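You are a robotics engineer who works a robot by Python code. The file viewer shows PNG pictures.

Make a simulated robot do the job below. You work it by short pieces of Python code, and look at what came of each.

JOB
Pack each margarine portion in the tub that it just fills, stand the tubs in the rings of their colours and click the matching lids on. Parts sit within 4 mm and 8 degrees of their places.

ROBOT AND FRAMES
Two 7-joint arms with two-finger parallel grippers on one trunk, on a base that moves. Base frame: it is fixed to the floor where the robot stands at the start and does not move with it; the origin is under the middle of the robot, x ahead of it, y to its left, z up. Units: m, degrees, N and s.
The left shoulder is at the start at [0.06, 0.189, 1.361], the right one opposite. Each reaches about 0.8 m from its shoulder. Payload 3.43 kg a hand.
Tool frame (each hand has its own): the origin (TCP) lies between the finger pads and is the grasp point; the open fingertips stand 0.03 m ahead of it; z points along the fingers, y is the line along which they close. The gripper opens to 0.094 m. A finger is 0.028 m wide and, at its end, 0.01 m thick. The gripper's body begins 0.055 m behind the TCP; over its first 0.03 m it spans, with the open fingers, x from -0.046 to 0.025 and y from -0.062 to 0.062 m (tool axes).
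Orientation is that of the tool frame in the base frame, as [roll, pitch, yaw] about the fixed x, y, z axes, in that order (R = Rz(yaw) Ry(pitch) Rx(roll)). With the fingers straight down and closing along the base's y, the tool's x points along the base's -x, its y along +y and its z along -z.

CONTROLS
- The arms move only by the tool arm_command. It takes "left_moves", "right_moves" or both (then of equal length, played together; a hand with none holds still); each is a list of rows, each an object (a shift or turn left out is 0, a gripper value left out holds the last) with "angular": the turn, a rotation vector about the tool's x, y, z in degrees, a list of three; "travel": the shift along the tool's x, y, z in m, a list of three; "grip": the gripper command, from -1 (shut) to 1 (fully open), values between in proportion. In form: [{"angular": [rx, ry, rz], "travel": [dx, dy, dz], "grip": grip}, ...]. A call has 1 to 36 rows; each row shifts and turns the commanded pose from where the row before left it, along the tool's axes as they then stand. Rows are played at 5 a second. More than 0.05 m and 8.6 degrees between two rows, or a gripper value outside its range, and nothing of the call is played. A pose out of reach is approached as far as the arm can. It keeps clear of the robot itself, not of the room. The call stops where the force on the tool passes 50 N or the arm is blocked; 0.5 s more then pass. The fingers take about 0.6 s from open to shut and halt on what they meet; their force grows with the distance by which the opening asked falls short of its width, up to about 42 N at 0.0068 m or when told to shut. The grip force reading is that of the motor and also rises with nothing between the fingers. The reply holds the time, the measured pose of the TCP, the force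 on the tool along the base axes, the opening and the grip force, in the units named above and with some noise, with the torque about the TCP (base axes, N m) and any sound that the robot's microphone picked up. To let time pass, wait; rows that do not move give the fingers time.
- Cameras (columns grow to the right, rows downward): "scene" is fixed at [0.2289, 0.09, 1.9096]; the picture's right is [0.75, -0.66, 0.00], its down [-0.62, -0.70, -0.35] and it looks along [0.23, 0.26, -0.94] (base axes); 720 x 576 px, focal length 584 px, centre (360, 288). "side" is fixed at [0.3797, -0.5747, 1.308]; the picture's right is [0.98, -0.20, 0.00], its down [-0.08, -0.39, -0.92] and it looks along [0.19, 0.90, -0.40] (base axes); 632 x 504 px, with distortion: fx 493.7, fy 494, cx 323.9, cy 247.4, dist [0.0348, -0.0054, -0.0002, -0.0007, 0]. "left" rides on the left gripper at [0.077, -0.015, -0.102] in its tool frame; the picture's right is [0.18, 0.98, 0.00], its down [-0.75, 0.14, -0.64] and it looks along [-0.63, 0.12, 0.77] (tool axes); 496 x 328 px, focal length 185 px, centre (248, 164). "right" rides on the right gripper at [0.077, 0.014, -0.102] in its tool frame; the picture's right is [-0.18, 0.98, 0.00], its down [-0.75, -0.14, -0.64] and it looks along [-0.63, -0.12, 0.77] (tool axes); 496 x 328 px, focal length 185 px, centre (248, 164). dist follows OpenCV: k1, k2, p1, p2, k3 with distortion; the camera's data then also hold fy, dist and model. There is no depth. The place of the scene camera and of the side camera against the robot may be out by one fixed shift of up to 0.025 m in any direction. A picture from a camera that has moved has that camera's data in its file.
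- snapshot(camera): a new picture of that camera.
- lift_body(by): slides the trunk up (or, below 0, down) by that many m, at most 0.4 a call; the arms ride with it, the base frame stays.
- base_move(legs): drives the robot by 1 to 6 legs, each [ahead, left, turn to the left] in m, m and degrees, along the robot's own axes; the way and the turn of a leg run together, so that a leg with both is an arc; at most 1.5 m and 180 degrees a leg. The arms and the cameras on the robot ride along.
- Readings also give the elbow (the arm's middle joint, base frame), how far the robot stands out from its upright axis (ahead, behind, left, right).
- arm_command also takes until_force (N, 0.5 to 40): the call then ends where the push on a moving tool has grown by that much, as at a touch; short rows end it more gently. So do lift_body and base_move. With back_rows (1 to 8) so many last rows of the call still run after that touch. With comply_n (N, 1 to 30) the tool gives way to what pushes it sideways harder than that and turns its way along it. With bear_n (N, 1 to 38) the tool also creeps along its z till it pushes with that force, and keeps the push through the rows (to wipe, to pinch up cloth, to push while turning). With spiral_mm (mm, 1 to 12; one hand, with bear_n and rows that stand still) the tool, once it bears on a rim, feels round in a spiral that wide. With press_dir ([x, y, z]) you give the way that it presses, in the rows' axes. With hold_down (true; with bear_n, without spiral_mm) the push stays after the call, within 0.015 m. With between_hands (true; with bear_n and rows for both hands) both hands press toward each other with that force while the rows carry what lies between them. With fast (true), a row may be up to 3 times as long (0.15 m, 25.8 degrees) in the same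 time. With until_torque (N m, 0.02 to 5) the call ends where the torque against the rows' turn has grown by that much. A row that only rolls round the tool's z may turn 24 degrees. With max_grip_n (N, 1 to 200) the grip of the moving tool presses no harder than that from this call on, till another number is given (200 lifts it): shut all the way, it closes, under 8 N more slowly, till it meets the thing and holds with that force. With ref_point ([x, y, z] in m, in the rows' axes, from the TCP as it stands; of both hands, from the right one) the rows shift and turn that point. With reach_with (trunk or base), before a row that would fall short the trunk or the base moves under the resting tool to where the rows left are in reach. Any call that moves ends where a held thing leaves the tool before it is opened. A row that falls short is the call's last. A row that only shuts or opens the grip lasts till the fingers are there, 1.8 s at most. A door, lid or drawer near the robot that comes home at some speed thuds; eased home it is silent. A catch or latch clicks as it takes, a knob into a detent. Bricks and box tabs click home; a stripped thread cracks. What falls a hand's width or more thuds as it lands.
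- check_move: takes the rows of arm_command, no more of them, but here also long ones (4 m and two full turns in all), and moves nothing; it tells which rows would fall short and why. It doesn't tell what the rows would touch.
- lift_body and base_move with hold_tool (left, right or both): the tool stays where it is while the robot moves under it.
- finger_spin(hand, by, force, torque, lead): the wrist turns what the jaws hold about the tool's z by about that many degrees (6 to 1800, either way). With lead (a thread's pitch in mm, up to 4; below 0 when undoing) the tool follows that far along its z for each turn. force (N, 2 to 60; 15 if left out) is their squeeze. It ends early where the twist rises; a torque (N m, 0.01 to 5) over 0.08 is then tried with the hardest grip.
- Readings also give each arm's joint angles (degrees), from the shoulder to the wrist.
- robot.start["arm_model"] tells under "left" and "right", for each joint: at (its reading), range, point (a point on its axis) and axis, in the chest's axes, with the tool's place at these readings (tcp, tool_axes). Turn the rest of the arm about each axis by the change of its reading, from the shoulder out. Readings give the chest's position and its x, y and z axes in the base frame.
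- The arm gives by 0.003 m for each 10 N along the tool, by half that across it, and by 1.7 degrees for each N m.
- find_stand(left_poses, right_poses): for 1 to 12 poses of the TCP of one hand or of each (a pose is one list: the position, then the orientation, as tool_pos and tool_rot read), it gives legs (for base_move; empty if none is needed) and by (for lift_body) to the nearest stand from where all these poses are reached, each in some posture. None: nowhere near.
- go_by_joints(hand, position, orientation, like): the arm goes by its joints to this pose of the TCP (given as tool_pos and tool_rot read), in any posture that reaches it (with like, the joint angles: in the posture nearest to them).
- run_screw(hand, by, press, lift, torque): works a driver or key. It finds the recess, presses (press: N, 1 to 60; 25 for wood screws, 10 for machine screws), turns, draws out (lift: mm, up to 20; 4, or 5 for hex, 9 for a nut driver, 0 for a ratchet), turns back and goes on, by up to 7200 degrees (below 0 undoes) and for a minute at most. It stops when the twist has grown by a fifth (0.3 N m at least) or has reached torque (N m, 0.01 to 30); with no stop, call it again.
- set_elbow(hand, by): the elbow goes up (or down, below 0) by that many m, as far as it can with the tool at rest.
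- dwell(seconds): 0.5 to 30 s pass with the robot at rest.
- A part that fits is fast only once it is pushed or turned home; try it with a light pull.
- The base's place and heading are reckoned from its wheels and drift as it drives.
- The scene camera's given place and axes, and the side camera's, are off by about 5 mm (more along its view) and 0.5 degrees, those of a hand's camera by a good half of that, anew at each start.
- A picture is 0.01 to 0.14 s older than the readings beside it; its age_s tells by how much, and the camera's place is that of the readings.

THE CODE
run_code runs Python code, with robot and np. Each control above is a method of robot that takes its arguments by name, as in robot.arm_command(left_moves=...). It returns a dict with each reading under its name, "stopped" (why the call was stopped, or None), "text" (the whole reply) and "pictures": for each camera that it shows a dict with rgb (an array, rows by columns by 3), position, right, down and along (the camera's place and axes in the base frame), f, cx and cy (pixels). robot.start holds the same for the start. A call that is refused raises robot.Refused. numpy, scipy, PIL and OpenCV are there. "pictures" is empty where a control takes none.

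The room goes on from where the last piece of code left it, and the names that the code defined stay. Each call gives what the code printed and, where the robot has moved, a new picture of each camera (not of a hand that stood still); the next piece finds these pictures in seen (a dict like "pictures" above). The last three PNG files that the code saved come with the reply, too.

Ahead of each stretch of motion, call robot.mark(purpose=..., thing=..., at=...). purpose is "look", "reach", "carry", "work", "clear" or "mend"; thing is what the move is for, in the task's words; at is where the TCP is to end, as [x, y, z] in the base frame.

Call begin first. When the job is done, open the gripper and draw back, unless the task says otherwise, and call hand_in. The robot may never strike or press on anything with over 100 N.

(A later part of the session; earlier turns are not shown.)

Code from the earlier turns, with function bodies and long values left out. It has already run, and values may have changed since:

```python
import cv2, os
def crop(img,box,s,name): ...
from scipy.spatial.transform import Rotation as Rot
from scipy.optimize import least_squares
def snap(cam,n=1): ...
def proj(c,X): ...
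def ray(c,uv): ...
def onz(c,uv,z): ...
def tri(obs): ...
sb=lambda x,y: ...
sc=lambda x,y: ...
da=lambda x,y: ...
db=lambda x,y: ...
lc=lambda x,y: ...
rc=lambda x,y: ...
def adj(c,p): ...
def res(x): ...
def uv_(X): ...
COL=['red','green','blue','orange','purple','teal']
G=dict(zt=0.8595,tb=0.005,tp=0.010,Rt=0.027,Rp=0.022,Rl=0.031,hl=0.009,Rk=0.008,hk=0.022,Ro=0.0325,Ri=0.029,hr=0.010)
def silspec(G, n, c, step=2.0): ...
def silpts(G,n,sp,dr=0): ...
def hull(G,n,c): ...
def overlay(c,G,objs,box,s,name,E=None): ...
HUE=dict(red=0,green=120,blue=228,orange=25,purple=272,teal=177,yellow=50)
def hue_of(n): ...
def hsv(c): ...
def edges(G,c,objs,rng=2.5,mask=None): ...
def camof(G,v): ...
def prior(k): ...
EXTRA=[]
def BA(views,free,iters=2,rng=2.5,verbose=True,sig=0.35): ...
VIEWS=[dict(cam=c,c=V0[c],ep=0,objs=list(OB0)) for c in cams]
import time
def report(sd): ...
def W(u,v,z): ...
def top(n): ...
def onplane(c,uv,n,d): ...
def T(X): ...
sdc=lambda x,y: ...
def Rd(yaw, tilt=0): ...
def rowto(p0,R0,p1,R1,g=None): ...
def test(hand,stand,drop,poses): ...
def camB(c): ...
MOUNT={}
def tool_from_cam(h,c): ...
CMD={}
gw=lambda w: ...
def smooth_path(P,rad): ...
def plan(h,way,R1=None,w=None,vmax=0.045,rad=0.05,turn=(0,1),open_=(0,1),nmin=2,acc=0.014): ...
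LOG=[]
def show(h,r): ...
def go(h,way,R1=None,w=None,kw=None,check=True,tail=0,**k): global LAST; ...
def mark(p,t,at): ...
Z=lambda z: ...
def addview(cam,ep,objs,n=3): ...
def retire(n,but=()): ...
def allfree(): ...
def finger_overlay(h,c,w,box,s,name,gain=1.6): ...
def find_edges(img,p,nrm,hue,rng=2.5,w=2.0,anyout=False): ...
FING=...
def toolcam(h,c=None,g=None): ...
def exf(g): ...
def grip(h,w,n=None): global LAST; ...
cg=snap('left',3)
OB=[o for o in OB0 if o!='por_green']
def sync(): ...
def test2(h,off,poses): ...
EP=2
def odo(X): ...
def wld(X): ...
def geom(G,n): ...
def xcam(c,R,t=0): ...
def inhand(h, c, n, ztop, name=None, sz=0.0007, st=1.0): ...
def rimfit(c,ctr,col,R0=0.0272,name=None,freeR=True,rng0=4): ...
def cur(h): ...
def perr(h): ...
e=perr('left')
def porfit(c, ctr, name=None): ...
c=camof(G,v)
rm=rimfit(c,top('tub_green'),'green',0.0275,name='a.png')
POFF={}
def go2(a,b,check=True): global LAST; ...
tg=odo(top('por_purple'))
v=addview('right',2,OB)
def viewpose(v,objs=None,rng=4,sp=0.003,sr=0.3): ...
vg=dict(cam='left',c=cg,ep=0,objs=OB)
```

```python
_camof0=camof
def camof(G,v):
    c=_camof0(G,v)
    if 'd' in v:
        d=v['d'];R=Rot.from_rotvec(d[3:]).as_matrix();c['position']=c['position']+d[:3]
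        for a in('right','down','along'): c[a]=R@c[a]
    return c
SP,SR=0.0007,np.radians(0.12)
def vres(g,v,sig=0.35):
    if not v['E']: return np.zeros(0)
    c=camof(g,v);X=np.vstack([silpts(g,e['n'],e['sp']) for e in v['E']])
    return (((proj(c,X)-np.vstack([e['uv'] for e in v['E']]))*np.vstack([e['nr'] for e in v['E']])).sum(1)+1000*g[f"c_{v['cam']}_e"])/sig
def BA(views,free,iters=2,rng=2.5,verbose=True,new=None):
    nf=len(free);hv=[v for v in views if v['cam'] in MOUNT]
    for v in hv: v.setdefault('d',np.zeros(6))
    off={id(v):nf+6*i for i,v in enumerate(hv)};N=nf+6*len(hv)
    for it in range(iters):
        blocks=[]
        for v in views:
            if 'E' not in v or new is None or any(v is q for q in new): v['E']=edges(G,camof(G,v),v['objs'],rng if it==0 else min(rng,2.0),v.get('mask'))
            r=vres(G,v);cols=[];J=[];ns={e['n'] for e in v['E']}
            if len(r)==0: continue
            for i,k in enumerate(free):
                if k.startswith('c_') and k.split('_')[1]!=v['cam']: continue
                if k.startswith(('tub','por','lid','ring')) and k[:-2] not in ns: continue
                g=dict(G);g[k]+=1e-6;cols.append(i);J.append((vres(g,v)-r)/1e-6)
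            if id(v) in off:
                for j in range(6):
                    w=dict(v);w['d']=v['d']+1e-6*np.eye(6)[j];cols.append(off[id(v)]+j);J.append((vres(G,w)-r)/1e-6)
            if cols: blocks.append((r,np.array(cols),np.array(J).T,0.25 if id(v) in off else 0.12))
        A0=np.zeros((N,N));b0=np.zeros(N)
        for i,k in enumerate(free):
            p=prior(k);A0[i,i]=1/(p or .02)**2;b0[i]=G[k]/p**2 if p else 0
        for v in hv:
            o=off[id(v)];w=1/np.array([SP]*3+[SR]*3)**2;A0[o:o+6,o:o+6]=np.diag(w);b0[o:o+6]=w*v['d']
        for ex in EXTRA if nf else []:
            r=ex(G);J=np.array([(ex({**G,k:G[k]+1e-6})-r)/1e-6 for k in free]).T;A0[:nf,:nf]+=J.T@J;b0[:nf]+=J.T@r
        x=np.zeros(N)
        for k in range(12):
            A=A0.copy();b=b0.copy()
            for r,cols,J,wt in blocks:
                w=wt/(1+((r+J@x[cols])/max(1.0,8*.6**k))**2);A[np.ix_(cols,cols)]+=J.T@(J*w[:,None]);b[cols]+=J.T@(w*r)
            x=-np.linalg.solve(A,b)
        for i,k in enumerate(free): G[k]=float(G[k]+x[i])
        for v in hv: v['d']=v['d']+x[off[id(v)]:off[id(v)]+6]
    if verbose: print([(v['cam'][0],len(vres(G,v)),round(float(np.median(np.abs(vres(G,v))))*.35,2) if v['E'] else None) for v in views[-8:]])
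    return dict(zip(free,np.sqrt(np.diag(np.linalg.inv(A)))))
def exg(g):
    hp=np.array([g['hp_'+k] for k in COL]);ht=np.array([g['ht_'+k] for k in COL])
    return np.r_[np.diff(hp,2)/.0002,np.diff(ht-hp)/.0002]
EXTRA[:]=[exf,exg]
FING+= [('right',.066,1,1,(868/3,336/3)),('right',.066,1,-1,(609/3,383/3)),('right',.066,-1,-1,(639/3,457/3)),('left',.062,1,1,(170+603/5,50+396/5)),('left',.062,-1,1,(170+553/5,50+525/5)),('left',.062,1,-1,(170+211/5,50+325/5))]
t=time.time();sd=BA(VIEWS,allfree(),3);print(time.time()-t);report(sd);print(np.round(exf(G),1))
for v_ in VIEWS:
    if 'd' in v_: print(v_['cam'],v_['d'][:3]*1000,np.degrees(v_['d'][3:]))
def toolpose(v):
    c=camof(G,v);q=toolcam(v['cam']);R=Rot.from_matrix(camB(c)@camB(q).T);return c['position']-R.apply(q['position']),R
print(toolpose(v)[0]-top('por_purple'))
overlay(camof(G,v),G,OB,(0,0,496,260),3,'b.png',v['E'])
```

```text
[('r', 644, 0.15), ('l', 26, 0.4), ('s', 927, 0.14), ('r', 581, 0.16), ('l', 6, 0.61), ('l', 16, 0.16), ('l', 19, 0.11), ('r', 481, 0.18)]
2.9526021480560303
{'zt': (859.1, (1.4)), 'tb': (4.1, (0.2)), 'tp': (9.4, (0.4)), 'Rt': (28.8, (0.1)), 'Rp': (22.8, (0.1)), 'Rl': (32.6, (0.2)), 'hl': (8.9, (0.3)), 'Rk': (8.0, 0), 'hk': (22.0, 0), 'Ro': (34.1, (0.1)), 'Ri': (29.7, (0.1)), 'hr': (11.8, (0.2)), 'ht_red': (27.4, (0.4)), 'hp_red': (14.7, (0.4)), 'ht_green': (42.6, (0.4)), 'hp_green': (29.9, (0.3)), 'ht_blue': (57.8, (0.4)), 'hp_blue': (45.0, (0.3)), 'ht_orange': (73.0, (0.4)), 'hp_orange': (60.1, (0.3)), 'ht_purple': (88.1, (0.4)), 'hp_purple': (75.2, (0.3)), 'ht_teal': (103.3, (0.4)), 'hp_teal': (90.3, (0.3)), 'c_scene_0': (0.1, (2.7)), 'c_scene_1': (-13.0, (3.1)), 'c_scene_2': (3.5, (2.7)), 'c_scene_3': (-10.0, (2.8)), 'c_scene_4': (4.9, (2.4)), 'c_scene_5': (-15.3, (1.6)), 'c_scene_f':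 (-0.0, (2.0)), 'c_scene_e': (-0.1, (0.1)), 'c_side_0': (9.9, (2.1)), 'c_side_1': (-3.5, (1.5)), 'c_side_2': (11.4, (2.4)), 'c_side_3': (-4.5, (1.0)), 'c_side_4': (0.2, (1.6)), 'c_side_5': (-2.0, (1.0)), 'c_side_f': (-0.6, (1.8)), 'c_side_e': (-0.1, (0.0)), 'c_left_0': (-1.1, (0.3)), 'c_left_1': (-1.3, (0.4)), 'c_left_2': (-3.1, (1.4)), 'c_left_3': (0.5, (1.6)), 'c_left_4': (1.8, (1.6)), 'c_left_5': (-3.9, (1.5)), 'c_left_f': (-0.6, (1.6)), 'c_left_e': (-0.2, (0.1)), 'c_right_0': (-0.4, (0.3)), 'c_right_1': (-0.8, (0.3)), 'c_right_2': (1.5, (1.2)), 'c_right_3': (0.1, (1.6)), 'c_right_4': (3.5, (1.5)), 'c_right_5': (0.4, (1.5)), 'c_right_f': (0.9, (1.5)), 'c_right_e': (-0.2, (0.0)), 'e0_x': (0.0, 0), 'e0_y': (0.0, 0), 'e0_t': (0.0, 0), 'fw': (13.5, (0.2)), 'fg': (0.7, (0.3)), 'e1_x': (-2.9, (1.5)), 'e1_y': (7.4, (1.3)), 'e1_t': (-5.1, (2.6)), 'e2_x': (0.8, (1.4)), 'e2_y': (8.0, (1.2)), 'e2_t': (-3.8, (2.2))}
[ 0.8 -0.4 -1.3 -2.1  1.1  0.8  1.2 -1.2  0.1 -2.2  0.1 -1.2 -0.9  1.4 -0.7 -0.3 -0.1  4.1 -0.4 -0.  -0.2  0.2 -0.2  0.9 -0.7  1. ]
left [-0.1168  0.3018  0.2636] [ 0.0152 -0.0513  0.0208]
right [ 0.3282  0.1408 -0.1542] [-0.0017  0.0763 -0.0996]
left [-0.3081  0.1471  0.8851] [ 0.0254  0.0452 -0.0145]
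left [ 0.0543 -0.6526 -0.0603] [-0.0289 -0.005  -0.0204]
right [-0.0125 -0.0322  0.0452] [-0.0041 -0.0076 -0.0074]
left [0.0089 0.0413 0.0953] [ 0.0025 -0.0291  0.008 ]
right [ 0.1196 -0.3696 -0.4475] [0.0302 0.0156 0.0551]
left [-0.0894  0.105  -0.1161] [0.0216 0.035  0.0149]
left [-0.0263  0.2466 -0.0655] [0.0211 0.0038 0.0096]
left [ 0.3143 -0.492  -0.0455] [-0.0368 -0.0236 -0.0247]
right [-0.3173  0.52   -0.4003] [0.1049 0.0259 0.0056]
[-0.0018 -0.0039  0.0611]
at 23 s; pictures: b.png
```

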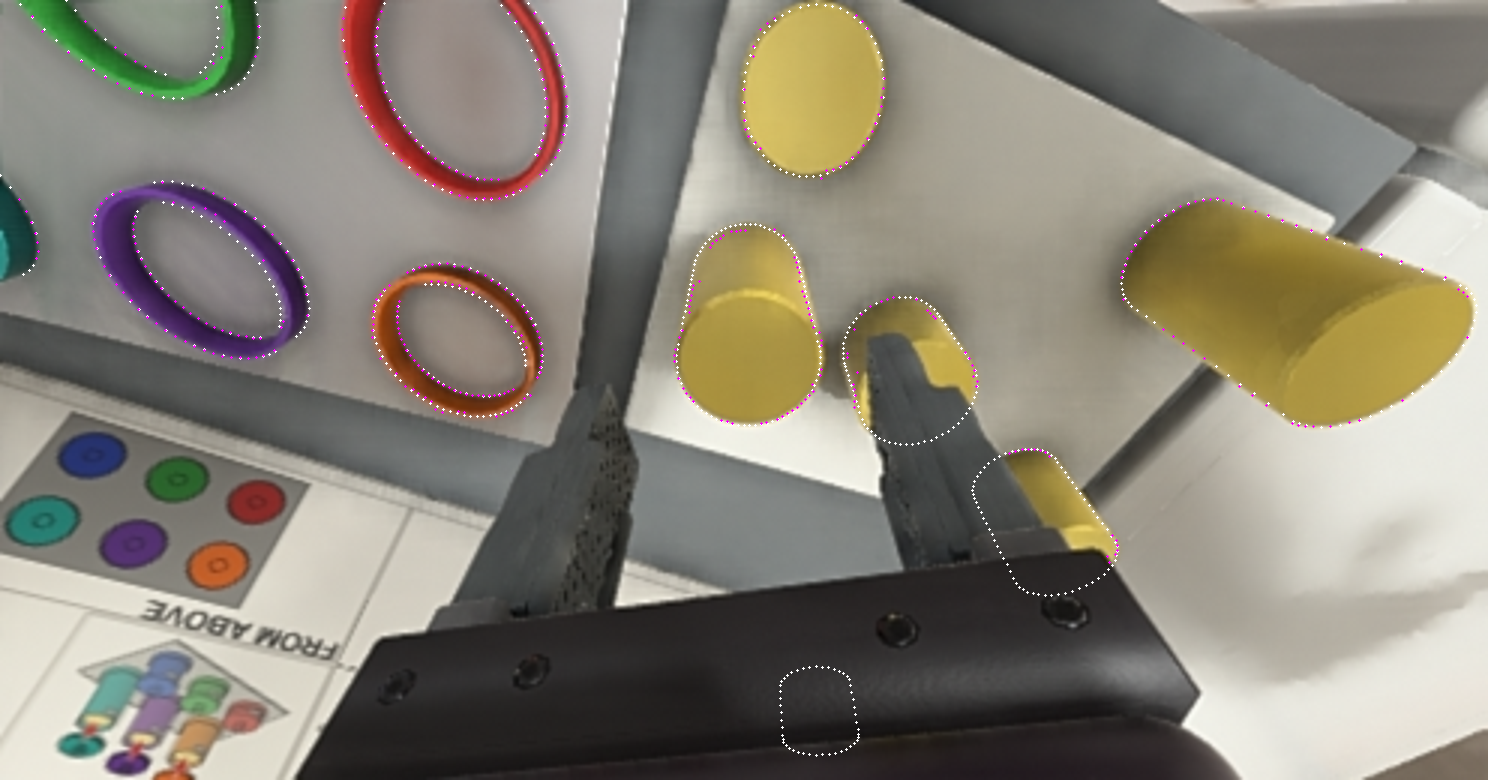

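```python
FING.pop(8)
def look(h,full=False,rng=4,n=2):
    v=addview(h,EP,OB,n)
    BA([v],[],2,rng,False)
    if full: BA(VIEWS,allfree(),2,3,False,new=[v])
    p,R=toolpose(v);print('look: vs cmd',(odo(p)-CMD[h][0])*1000,'d',v['d'][:3]*1000,np.degrees(v['d'][3:]),{e['n']:(len(e['uv']),round(float(np.median(np.abs(vres(G,{**v,'E':[e]})))*.35),2)) for e in v['E']})
    CMD[h][0]=odo(p);return v
def gone(n):
    retire(n);OB.remove(n)
CMD['right'][0]=odo(toolpose(v)[0])
tg=odo(top('por_purple'))
go('right',[tg+Z(.018)],vmax=0.02,acc=0.008)
v=look('right',True);p,R=toolpose(v);HO=R.inv().apply(top('por_purple')-p);print('portion in tool',HO*1000)
grip('right',0,10);gone('por_purple')
tt=odo(top('tub_purple'));zc=tt[2]+0.018+G['hp_purple']+0.035
mark('carry','margarine portion to the purple tub',tt+Z(.032))
def at(p,z): return np.array([p[0],p[1],z])
go('right',[at(tg,zc),odo(W(.64,-.05,zc+.01)),at(tt,zc+.015),at(tt,zc-.01)],Rd(5),rad=0.08,tail=1)
v=look('right',True)
ih=inhand('right',v['c'],'por_purple',-HO[2],'a.png')
rm=rimfit(camof(G,v),top('tub_purple'),'purple',0.0275,name='b.png',freeR=False)
print((rm-toolpose(v)[0])*1000)
overlay(camof(G,v),G,OB,(0,0,496,260),3,'c.png',v['E'])
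```

```text
t=24.8 stop=None pos=[0.417  0.5043 0.9616] err_mm=[ 1.9284  2.4229 -0.0804] rot_err=[ 0.0953 -0.0871 -0.0345] F=[-0.4, 0.0, -0.6] w=0.0659 gf=0.0 q=[-50.5, 59.8, 20.4, 94.8, 0.5, 4.8, 20.1] chest=[0.1757, 0.3251, 1.3606] ["right joints allow a turn about the tool's z of: [150.0, -190.0]"]
look: vs cmd [ 0.4006  1.6577 -0.2611] d [-1.354  -0.7039 -0.045 ] [-0.0534  0.0836  0.035 ] {'por_red': (37, 0.73), 'por_blue': (19, 0.86), 'por_orange': (17, 0.09), 'por_purple': (65, 0.51), 'por_teal': (47, 0.25), 'ring_red': (64, 0.12), 'ring_green': (10, 0.14), 'ring_orange': (109, 0.22), 'ring_purple': (70, 0.15)}
portion in tool [ 1.0861 -0.6467 17.884 ]
t=26.7 stop=None pos=[0.4161 0.5046 0.9613] err_mm=[ 0.5773  1.048  -0.0739] rot_err=[-0.1598 -0.2443 -0.0001] F=[0.8, -0.7, 2.0] w=0.0462 gf=11.9 q=[-50.6, 59.9, 20.4, 94.7, -2.2, 5.2, 22.8] chest=[0.1757, 0.3247, 1.3606] ["right joints allow a turn about the tool's z of: [150.0, -190.0]"]
t=30.5 stop=None pos=[0.783  0.1821 1.0646] err_mm=[ 1.8021  0.7943 -0.5783] rot_err=[ 0.1549 -0.2816  0.2009] F=[0.4, 0.1, -0.6] w=0.0462 gf=12.4 q=[18.2, 59.2, 7.6, 77.3, 0.2, 35.6, -3.4] chest=[0.178, 0.3232, 1.3564] ["right joints allow a turn about the tool's z of: [170.0, -170.0]"]
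look: vs cmd [ 1.2432  0.8233 -0.7798] d [-0.4205  0.1245 -0.099 ] [ 0.0074  0.0739 -0.0771] {'tub_red': (6, 0.35), 'tub_orange': (22, 0.32), 'tub_purple': (33, 0.26), 'tub_teal': (42, 0.12), 'lid_blue': (33, 0.1)}
in hand por_purple: top [ -3.3973   0.3817 -15.601 ] tilt 0.1 bottom x -3.3 n=31 res=0.16
rim purple: d_mm [-0.514  -0.0472] R 27.5 n=45 res=0.02
[  -0.6772   -1.2385 -117.2713]
at 31 s; pictures: scene, right, side, a.png, b.png, c.png
```

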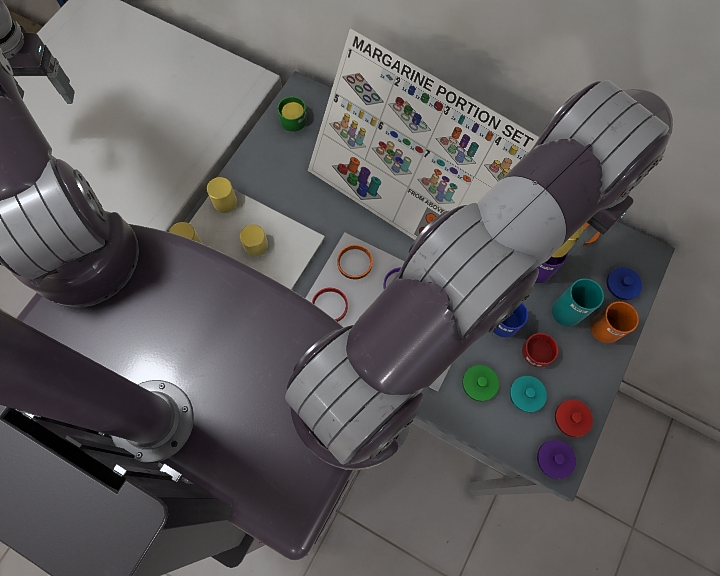

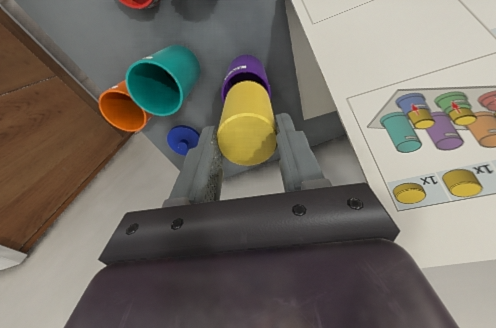

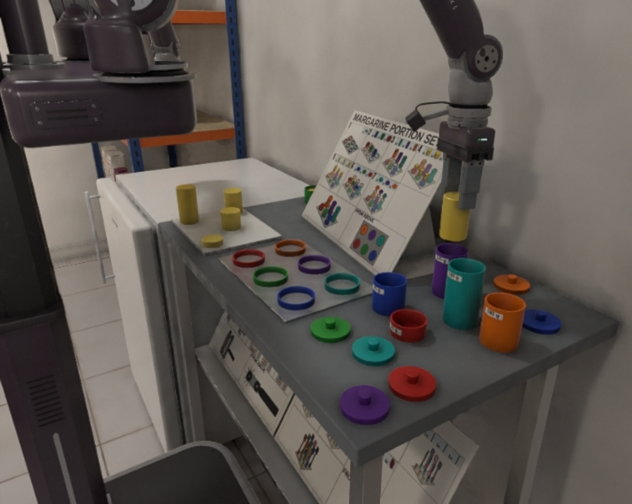

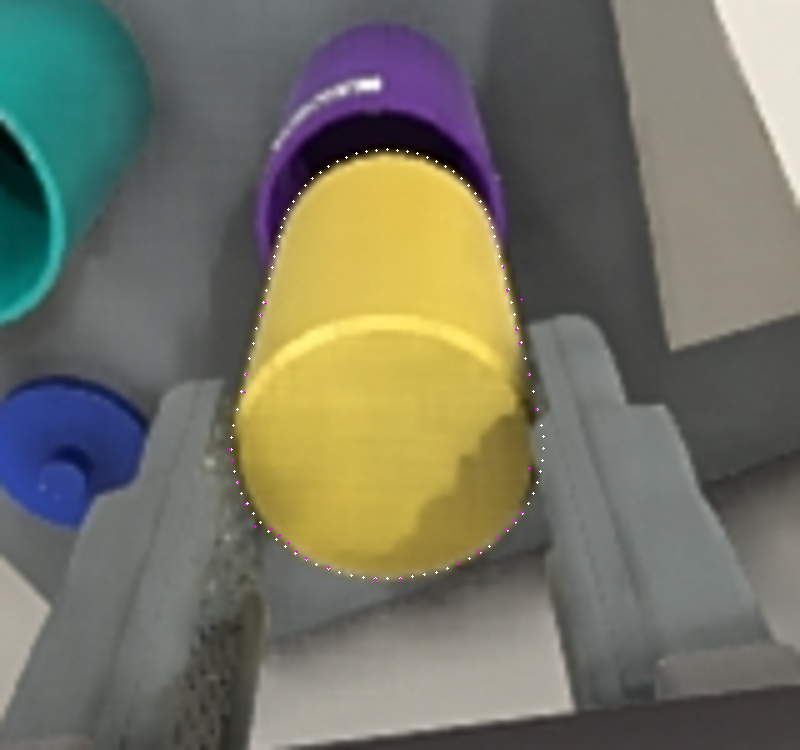

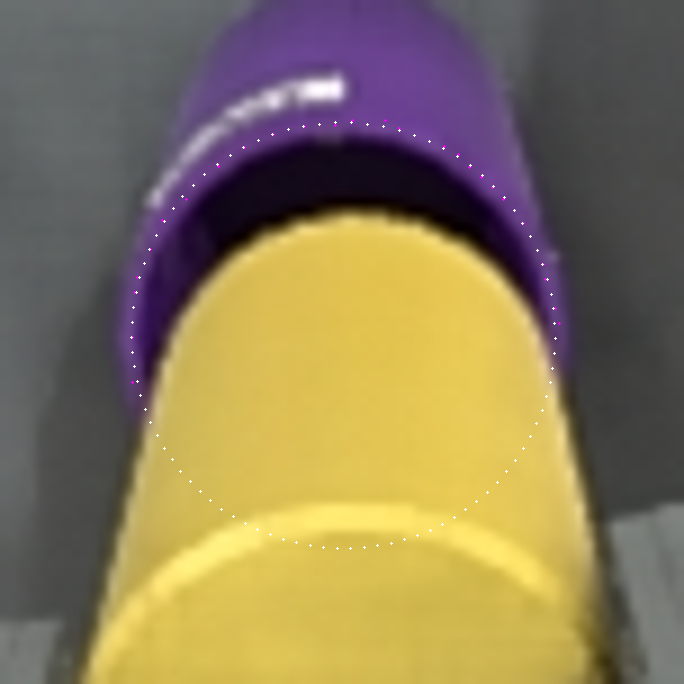

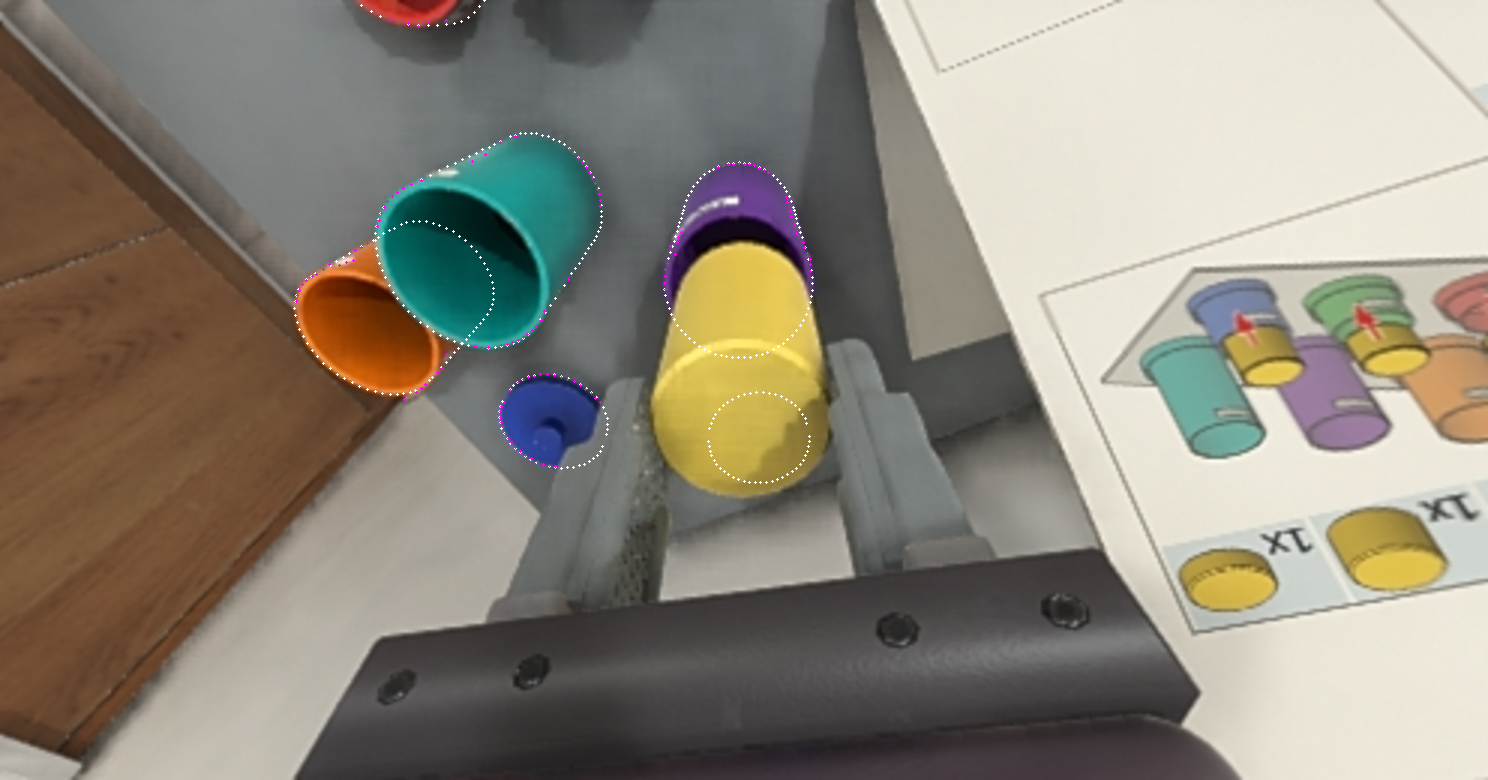

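```python
def colour_edges(img,p,nr,col,rng):
    ts=np.arange(-rng-3,rng+3.01,.25);tg=np.stack([nr[:,1],-nr[:,0]],1)[:,None];im=img.astype(np.float32)
    pr=np.mean([cv2.remap(im,(p[:,None]+ts[None,:,None]*nr[:,None]+o*tg-.5).astype(np.float32),None,cv2.INTER_CUBIC) for o in(-.7,0,.7)],0).clip(0,255)
    h=hsv(pr);isin=(np.abs((h[...,0]-HUE[col]+180)%360-180)<10)&(h[...,1]>0.4)
    L=(pr/255)**2.2;r,g_,b=L[...,0],L[...,1],L[...,2]
    y=dict(yellow=np.minimum(r,g_)-b,red=r-g_,green=g_-r,blue=b-r,orange=r-b,purple=b-g_,teal=g_-r)[col]
    g=np.zeros_like(y);g[:,3:-3]=y[:,:-6]-y[:,6:];g[:,np.abs(ts)>rng]=0;g[:,8:]*=isin[:,:-8];g[:,:-10]*=~isin[:,10:]
    j=g.argmax(1);return p+ts[j][:,None]*nr,g.max(1)>0.006
def silnorm(g,n,c,sp):
    p=proj(c,silpts(g,n,sp));sp2=sp.copy();sp2[:,0]+=np.where(sp[:,3]==0,1e-3,0);sp2[:,1]+=np.where(sp[:,3]==0,0,1e-3)
    t=proj(c,silpts(g,n,sp2))-p;nr=np.stack([t[:,1],-t[:,0]],1);nr/=np.linalg.norm(nr,axis=1)[:,None]
    return p,nr*np.sign(((proj(c,silpts(g,n,sp,1e-4))-p)*nr).sum(1))[:,None]
def fingermask(h,w,grow=2):
    q=toolcam(h);M=np.zeros((328,496),np.uint8)
    for sy in(1,-1):
        for (z0,z1,t) in((.004,.03,.0105),(-.05,.004,.016)):
            X=[(x,sy*(w/2+d),z) for x in(-.014,.014) for d in(0,t) for z in(z0,z1)]
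            cv2.fillConvexPoly(M,cv2.convexHull(np.round(proj(q,X)-.5).astype(np.int32)),1)
    P=np.array([(0,222),(370,182),(390,170),(420,215),(496,300),(496,328),(0,328)]);
    if h=='left': P[:,0]=496-P[:,0]
    cv2.fillPoly(M,[P.astype(np.int32)],1)
    return cv2.dilate(M,np.ones((2*grow+1,)*2,np.uint8))
def inhand(h,c,n,ztop,name=None,st=2.0,w=None):
    m=n+'_h';g=dict(G);c0=xcam(toolcam(h,c),Rd(0));x=np.array([0,0,ztop,0.,0]);col='yellow' if n[:3]=='por' else n.split('_')[1]
    M=fingermask(h,w or LAST[h+'_width'])
    def st_(x):
        g[m+'_x'],g[m+'_y'],g[m+'_z']=x[:3];R=Rot.from_rotvec([0,x[3],0]);return xcam(c0,R,x[:3]-R.apply(x[:3]))
    for rng in(5,2.5,2):
        q=st_(x);sp=silspec(g,m,q);p,nr=silnorm(g,m,q,sp);uv,ok=colour_edges(c['rgb'],p,nr,col,rng);ok&=M[p[:,1].astype(int),p[:,0].astype(int)]==0
        e=dict(sp=sp[ok],uv=uv[ok],nr=nr[ok])
        def f(x):
            q=st_(x);return np.r_[(((proj(q,silpts(g,m,e['sp']))-e['uv'])*e['nr']).sum(1)+x[4])/.3,(x[2]-ztop)/2e-5,x[3]/np.radians(st)*2]
        s=least_squares(f,x,loss='soft_l1',x_scale=[.001,.001,.001,.02,1]);x=s.x
    q=st_(x);hh=geom(g,m)[4]-geom(g,m)[3]
    if name: overlay(q,g,[m],(170,50,330,200),5,name,[e])
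    print(f'in hand {n}: top {x[:3]*1000} tilt {np.degrees(x[3]):.1f} bottom x {(x[0]+hh*x[3])*1000:.1f} bias {x[4]:.2f} n={len(e["uv"])} res={np.median(np.abs(s.fun))*.3:.2f}')
    return np.array([-x[0],x[1],-x[2]]),np.array([-(x[0]+hh*x[3]),x[1],hh-x[2]])
ht_,hb_=inhand('right',v['c'],'por_purple',-HO[2],'a.png')
inhand('right',VIEWS[-2]['c'],'por_purple',-HO[2],'b.png',w=.066)
inhand('left',cg,'por_green',-0.019,w=.046)
p,R=toolpose(v);print('bottom to rim',(rm-p-R.apply(hb_))*1000,'top to rim',(rm-p-R.apply(ht_))*1000)
```

```text
in hand por_purple: top [ -2.4538   0.1685 -17.8842] tilt 1.1 bottom x -1.0 bias 0.30 n=72 res=0.06
in hand por_purple: top [ -0.8106  -0.4987 -17.8847] tilt -0.4 bottom x -1.4 bias 0.37 n=100 res=0.16
in hand por_green: top [ -0.1445  -0.233  -19.    ] tilt 0.5 bottom x 0.1 bias -0.13 n=57 res=0.13
bottom to rim [  0.0015  -1.5821 -24.475 ] top to rim [  1.7169  -1.2484 -99.3782]
at 31 s; pictures: a.png, b.png
```

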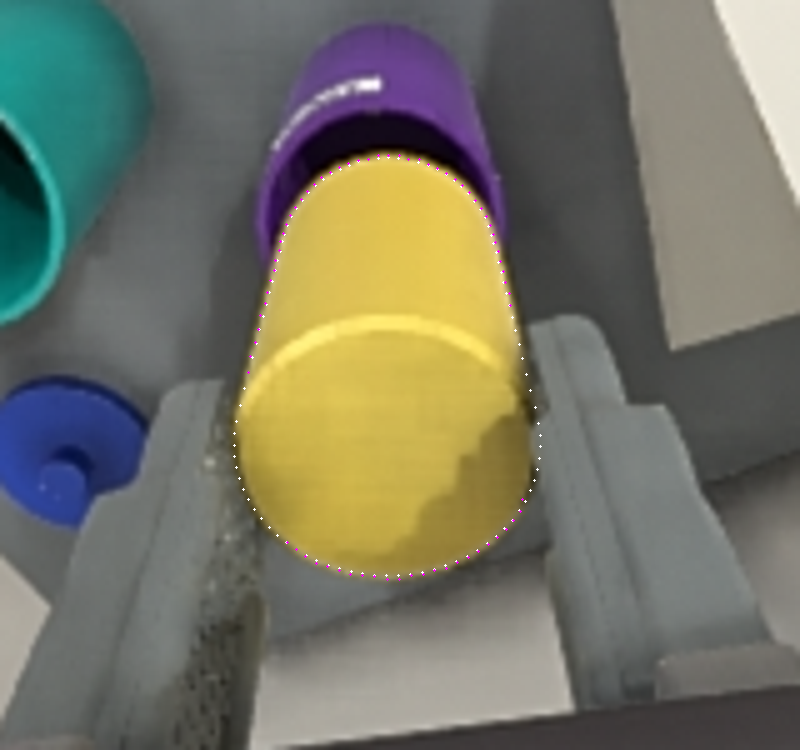

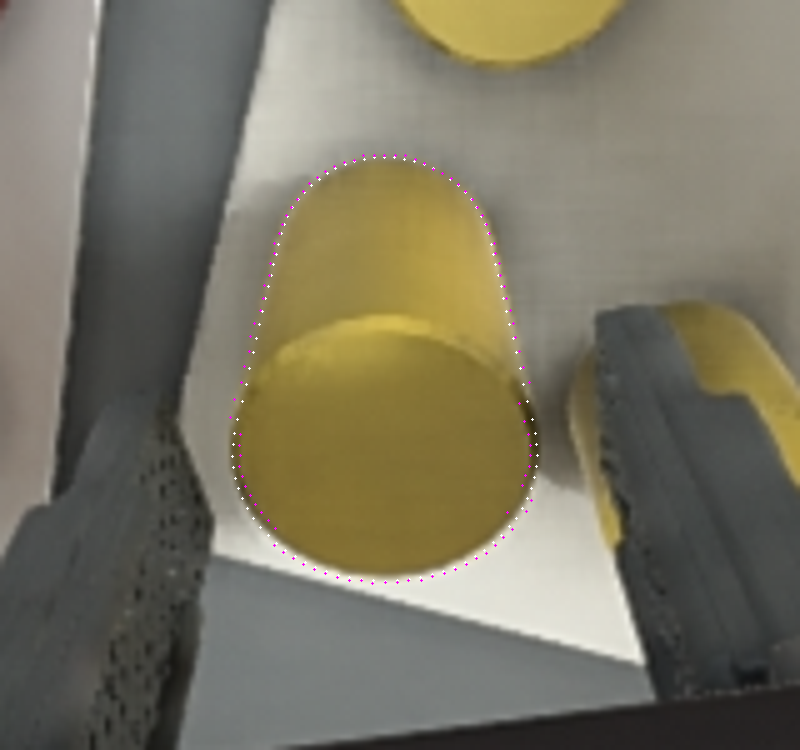

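```python
def heldmask(h,n,ht_,grow=3):
    g=dict(G);m=n+'_h';g[m+'_x'],g[m+'_y'],g[m+'_z']=-ht_[0],ht_[1],-ht_[2]
    M=np.zeros((328,496),np.uint8);cv2.fillConvexPoly(M,np.round(hull(g,m,xcam(toolcam(h),Rd(0)))-.5).astype(np.int32),1)
    return cv2.dilate(M,np.ones((2*grow+1,)*2,np.uint8))|fingermask(h,LAST[h+'_width'])
def localfit(v,n,M=None,name=None,rng0=4,sb=0.3):
    c=camof(G,v);g=dict(G);x=np.array([G[n+'_x'],G[n+'_y'],0.2]);x0=x.copy();col='yellow' if n[:3]=='por' else n.split('_')[1]
    if M is None: M=fingermask(v['cam'],LAST[v['cam']+'_width'])
    Hs=[hull(G,m,c) for m in OB if m!=n and not m.startswith('ring') and top(m)[2]>geom(G,n)[3]+.012 and np.linalg.norm(top(m)[:2]-c['position'][:2])<np.linalg.norm(top(n)[:2]-c['position'][:2])]
    for rng in(rng0,2.5,2):
        g[n+'_x'],g[n+'_y']=x[:2];sp=silspec(g,n,c);p,nr=silnorm(g,n,c,sp);uv,ok=colour_edges(c['rgb'],p,nr,col,rng)
        ok&=(p[:,0]>6)&(p[:,0]<490)&(p[:,1]>6)&(p[:,1]<322);ok&=M[p[:,1].astype(int).clip(0,327),p[:,0].astype(int).clip(0,495)]==0
        for H_ in Hs:
            if H_ is not None: ok&=np.array([cv2.pointPolygonTest(H_,(float(a),float(b)),True)<-3 for a,b in p])
        e=dict(sp=sp[ok],uv=uv[ok],nr=nr[ok])
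        def f(x):
            g[n+'_x'],g[n+'_y']=x[:2];return np.r_[(((proj(c,silpts(g,n,e['sp']))-e['uv'])*e['nr']).sum(1)+x[2])/.3,(x[2]-.2)/sb*3]
        s=least_squares(f,x,loss='soft_l1',x_scale=[.001,.001,1]);x=s.x
    g[n+'_x'],g[n+'_y']=x[:2]
    if name: overlay(c,g,[n],(170,30,330,190),5,name,[e])
    print(f'local {n}: d {(x-x0)[:2]*1000} bias {x[2]:.2f} n={ok.sum()} res={np.median(np.abs(s.fun))*.3:.2f}')
    return np.array([x[0],x[1],top(n)[2]])
off=R.apply(0.75*hb_+0.25*ht_);off[2]=0
go('right',[odo(rm-off)+Z(.045)],vmax=0.012,acc=0.006,kw=dict(until_force=4))
v=look('right');p,R=toolpose(v)
ht_,hb_=inhand('right',v['c'],'por_purple',-HO[2])
lf=localfit(v,'tub_purple',heldmask('right','por_purple',ht_),'a.png')
print('top to rim',(rm-p-R.apply(ht_))*1000,(lf-p-R.apply(ht_))*1000)
```

```text
t=33.9 stop=None pos=[0.7811 0.18   0.9925] err_mm=[-1.7816 -0.6076  0.4273] rot_err=[ 0.1342 -0.1741  0.1   ] F=[0.1, 0.5, -2.1] w=0.0462 gf=11.9 q=[18.4, 69.6, 8.9, 70.0, 0.3, 31.2, -3.6] chest=[0.1781, 0.3232, 1.3564] ["right joints allow a turn about the tool's z of: [170.0, -170.0]"]
look: vs cmd [-0.5219  0.4262  0.1024] d [ 1.234   0.8802 -0.338 ] [ 0.0502 -0.0142  0.0442] {'tub_orange': (9, 0.4), 'tub_purple': (22, 0.34), 'tub_teal': (51, 0.22), 'lid_blue': (36, 0.1), 'lid_orange': (31, 0.15)}
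in hand por_purple: top [ -6.6428   0.9389 -17.8847] tilt 16.0 bottom x 14.2 bias 0.94 n=67 res=0.35
local tub_purple: d [0.0765 0.0133] bias 0.15 n=34 res=0.22
top to rim [  6.0521  -0.5948 -27.1971] [  6.6426  -0.5343 -27.1971]
at 34 s; pictures: scene, right, side, a.png
```

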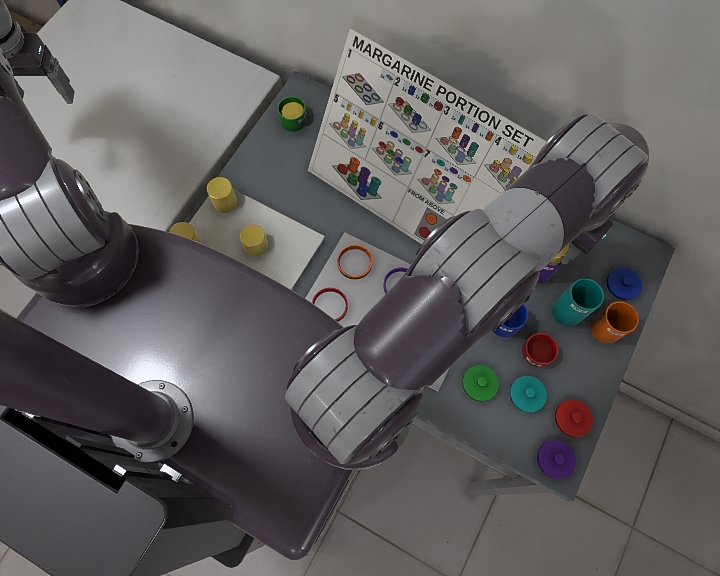

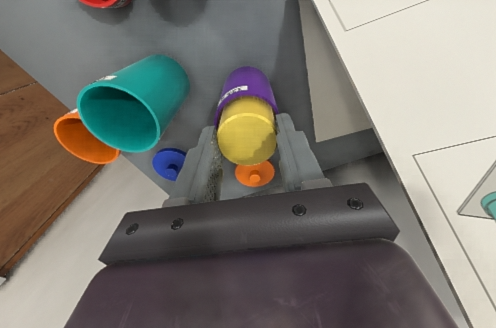

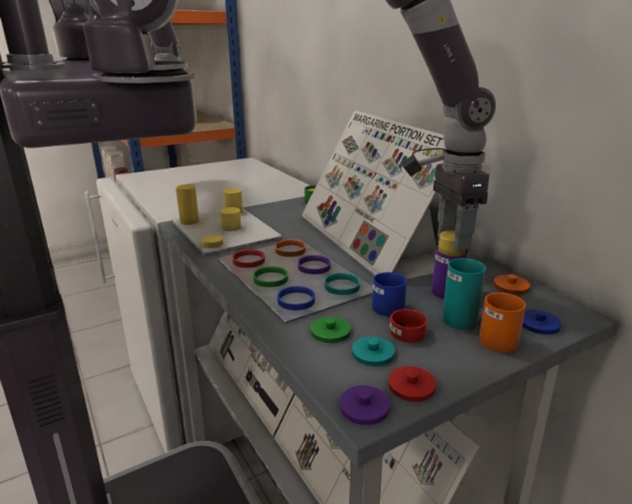

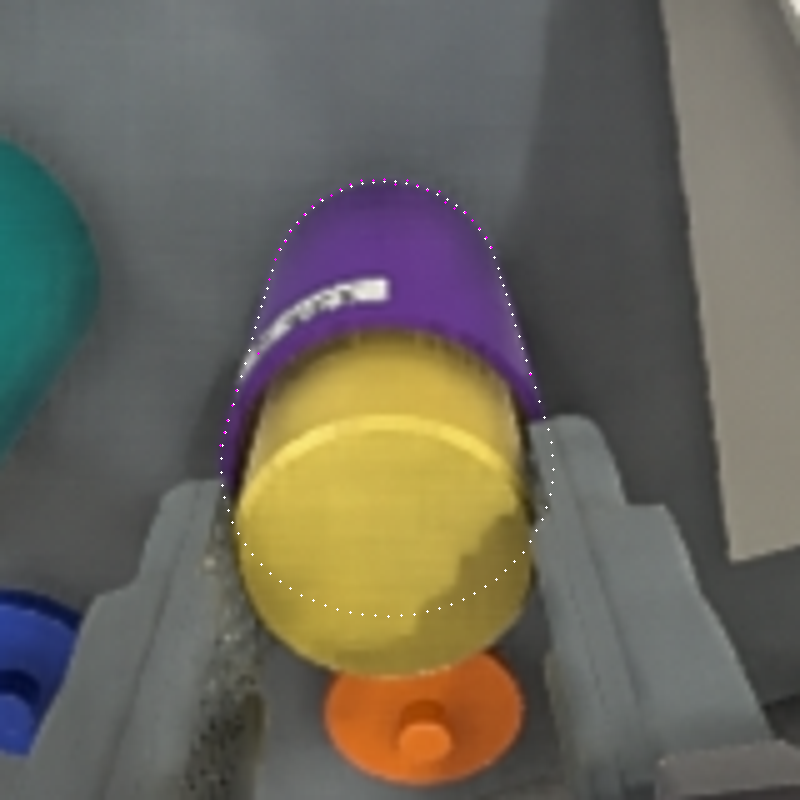

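```python
go('right',[odo(rm-off)+Z(.0325)],vmax=0.005,acc=0.004,kw=dict(until_force=4))
def release_portion(k,name):
    mark('clear',f'margarine portion in the {k} tub',CMD['right'][0]+Z(.07))
    grip('right',0.064)
    v=look('right',True);c=camof(G,v)
    rm=rimfit(c,top('tub_'+k),k,0.0275,name=name)
    POFF[k]=porfit(c,rm-Z(.008))-rm;print('portion offset uv',T(POFF[k])*1000)
release_portion('purple','a.png')
def reach_portion(k,yaw,via):
    global v
    tg=odo(top('por_'+k));mark('reach',f'margarine portion for the {k} tub',tg+Z(.018))
    z=max(1.03,tg[2]+.10)
    go('right',[at(CMD['right'][0],max(1.03,CMD['right'][0][2]+.06))]+[odo(W(a,b,1.04)) for a,b in via]+[at(tg,z),tg+Z(.055)],Rd(yaw),rad=0.07)
    v=look('right',True)
    return localfit(v,'por_'+k,name='b.png')
lf=reach_portion('blue',50,[(.63,-.06)])
```

```text
t=35.1 stop=None pos=[0.7813 0.1784 0.9796] err_mm=[-1.5356 -2.1705  0.0228] rot_err=[ 0.1053 -0.3134  0.0916] F=[-0.5, 0.2, -1.2] w=0.0462 gf=12.5 q=[18.4, 71.7, 8.8, 68.2, 0.3, 30.9, -3.7] chest=[0.1781, 0.3232, 1.3564] ["right joints allow a turn about the tool's z of: [170.0, -170.0]"]
t=35.7 stop=None pos=[0.7814 0.1787 0.9801] err_mm=[-1.478  -1.893   0.4988] rot_err=[ 0.041  -0.2899  0.0856] F=[-0.3, -1.4, 0.8] w=0.064 gf=0.2 q=[18.4, 71.7, 8.8, 68.1, 0.1, 31.0, -3.6] chest=[0.1778, 0.3232, 1.3564] ["right joints allow a turn about the tool's z of: [170.0, -170.0]"]
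look: vs cmd [-0.7695 -0.9464  0.8115] d [0.7165 0.8647 0.3229] [0.0228 0.0052 0.0292] {'tub_orange': (5, 0.25), 'tub_purple': (32, 0.18), 'tub_teal': (40, 0.18), 'lid_blue': (25, 0.08), 'lid_orange': (36, 0.07)}
rim purple: d_mm [-0.9815  0.1203] R 27.5 n=86 res=0.24
portion offset uv [  1.55    -0.9444 -10.558 ]
t=40.0 stop=None pos=[0.3954 0.5721 0.9684] err_mm=[-0.101  -0.2513  0.0894] rot_err=[ 0.0958 -0.0124  0.1697] F=[0.2, 0.3, 0.0] w=0.064 gf=0.1 q=[-56.2, 60.6, 22.3, 79.1, -0.2, 17.9, 26.3] chest=[0.175, 0.3249, 1.3572] ["right joints allow a turn about the tool's z of: [140.0, -190.0]"]
look: vs cmd [-0.0198 -0.6416 -0.012 ] d [-0.0306 -0.3711 -0.1591] [-0.0122 -0.0643  0.0018] {'por_red': (20, 0.18), 'por_blue': (58, 0.26), 'por_teal': (63, 0.24), 'ring_red': (21, 0.1), 'ring_orange': (105, 0.14)}
local por_blue: d [0.385  0.3371] bias 0.51 n=91 res=0.22
at 40 s; pictures: scene, right, side, a.png, b.png
```

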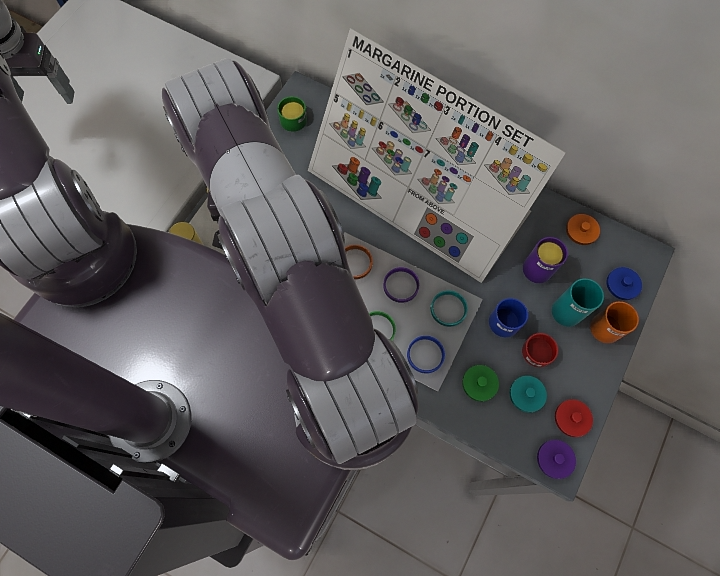

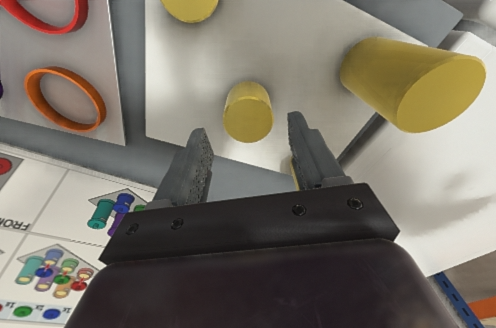

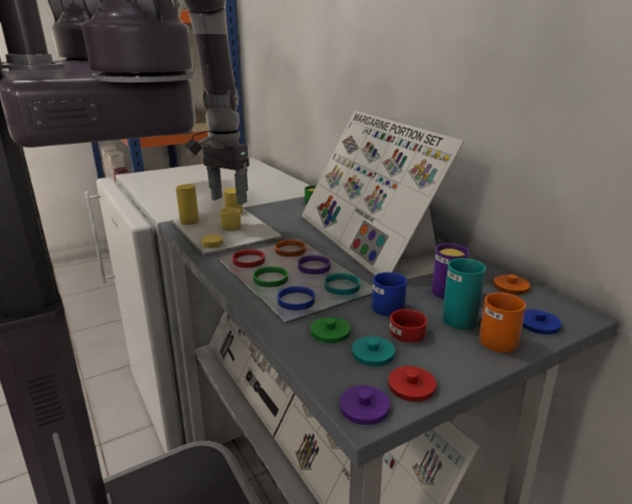

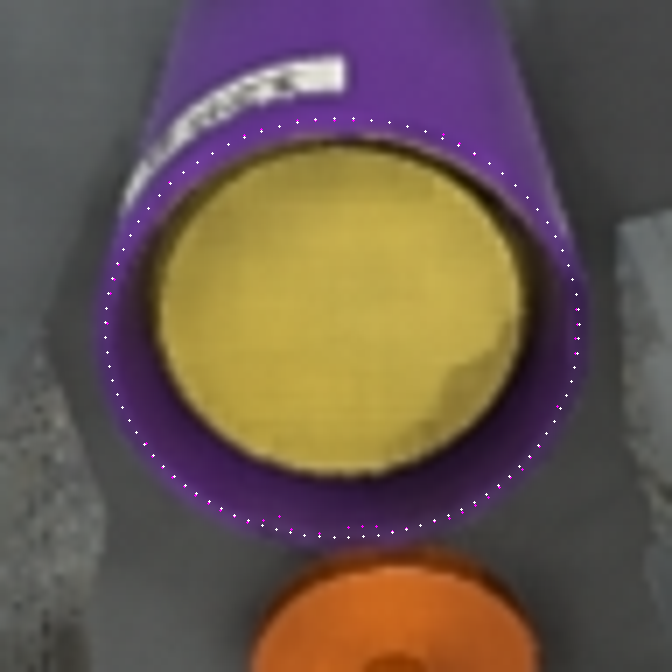

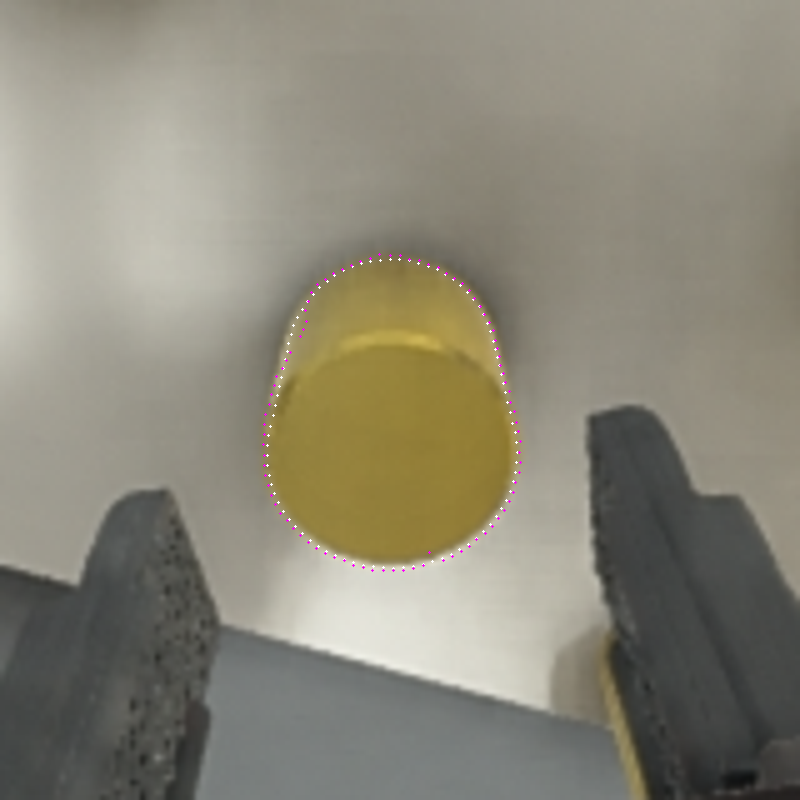

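```python
def take_portion(k,yaw,via,depth=0.012):
    global HO,v,rm,ht_,hb_,off
    tg=odo(top('por_'+k))
    go('right',[tg+Z(.030-depth)],vmax=0.02,acc=0.008)
    v=look('right');p,R=toolpose(v);HO=R.inv().apply(top('por_'+k)-p);print('portion in tool',HO*1000)
    assert np.abs(HO[:2]).max()<0.004 and any(e['n']=='por_'+k and len(e['uv'])>15 for e in v['E'])
    grip('right',0,10);gone('por_'+k);assert 0.043<LAST['right_width']<0.048
    tt=odo(top('tub_'+k));L=HO[2]+G['hp_'+k];ze=tt[2]+L+0.025;zc=max(0.985+L,ze+0.02)
    mark('carry',f'margarine portion to the {k} tub',tt+Z(.032))
    go('right',[at(tg,zc)]+[odo(W(a,b,zc+.005)) for a,b in via]+[at(tt,zc+.005),at(tt,ze)],Rd(yaw),rad=0.06,tail=1)
    v=look('right',True)
    ht_,hb_=inhand('right',v['c'],'por_'+k,-HO[2],'a.png')
    rm=rimfit(camof(G,v),top('tub_'+k),k,0.0275,name='b.png',freeR=False)
    lf=localfit(v,'tub_'+k,heldmask('right','por_'+k,ht_))
    p,R=toolpose(v);off=R.apply(0.6*hb_+0.4*ht_);off[2]=0
    print('bottom to rim',(rm-p-R.apply(hb_))*1000,'top to rim',(rm-p-R.apply(ht_))*1000)
def put_portion(k):
    global v
    go('right',[odo(rm-off)+Z(.043)],vmax=0.012,acc=0.006,kw=dict(until_force=4));assert not LAST['stopped']
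    c0=CMD['right'][0].copy();v=look('right');d=CMD['right'][0]-c0;CMD['right'][0][:2]-=0.4*d[:2]
    go('right',[odo(rm-off)+Z(.032)],vmax=0.005,acc=0.004,kw=dict(until_force=4));assert not LAST['stopped']
    release_portion(k,'a.png')
take_portion('blue',15,[])
```

```text
t=41.1 stop=None pos=[0.3945 0.5738 0.9318] err_mm=[-1.0136  1.1936  0.3972] rot_err=[ 0.0068 -0.2225  0.1014] F=[0.5, 0.0, 0.7] w=0.064 gf=0.1 q=[-56.4, 67.3, 22.0, 73.6, -0.1, 16.9, 26.5] chest=[0.1751, 0.325, 1.3572] ["right joints allow a turn about the tool's z of: [140.0, -200.0]"]
look: vs cmd [-1.2163  1.1917 -0.1449] d [-0.0579 -0.0358 -0.4707] [ 0.0426  0.1018 -0.0376] {'por_red': (17, 0.2), 'por_blue': (64, 0.38), 'por_teal': (52, 0.37), 'ring_red': (10, 0.11), 'ring_orange': (89, 0.13)}
portion in tool [ 0.1688 -1.6786 17.8566]
t=42.7 stop=None pos=[0.3956 0.5739 0.931 ] err_mm=[ 1.3063  0.1025 -0.3048] rot_err=[-0.0187 -0.1995  0.0507] F=[-0.5, -0.8, -0.1] w=0.046 gf=11.1 q=[-56.4, 67.4, 22.0, 73.6, -0.5, 17.0, 26.9] chest=[0.175, 0.325, 1.3572] ["right joints allow a turn about the tool's z of: [140.0, -200.0]"]
t=46.7 stop=None pos=[0.6551 0.1473 1.0045] err_mm=[ 0.8197  0.269  -0.1866] rot_err=[-0.1862 -0.0157  0.0394] F=[0.9, 0.0, -1.0] w=0.046 gf=10.9 q=[22.9, 46.7, 29.7, 94.1, -0.6, 9.5, -17.2] chest=[0.1774, 0.3221, 1.3574] ["right joints allow a turn about the tool's z of: [190.0, -150.0]"]
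look: vs cmd [ 0.3383  0.1609 -0.8533] d [-0.47   -0.0341 -0.6534] [-0.024   0.0079 -0.0222] {'tub_red': (53, 0.24), 'tub_blue': (44, 0.09), 'tub_orange': (37, 0.32), 'tub_purple': (11, 0.85), 'lid_red': (42, 0.15), 'lid_teal': (39, 0.14), 'ring_purple': (24, 0.14), 'ring_teal': (65, 0.11)}
in hand por_blue: top [ -1.7718  -0.0545 -17.8572] tilt 2.2 bottom x -0.0 bias 0.37 n=66 res=0.13
rim blue: d_mm [-0.574   0.0536] R 27.5 n=50 res=0.03
local tub_blue: d [-0.1881  0.1747] bias -0.07 n=55 res=0.16
bottom to rim [ -0.8255   0.2968 -23.972 ] top to rim [  0.862    0.5782 -68.8043]
at 47 s; pictures: scene, right, side, a.png, b.png
```

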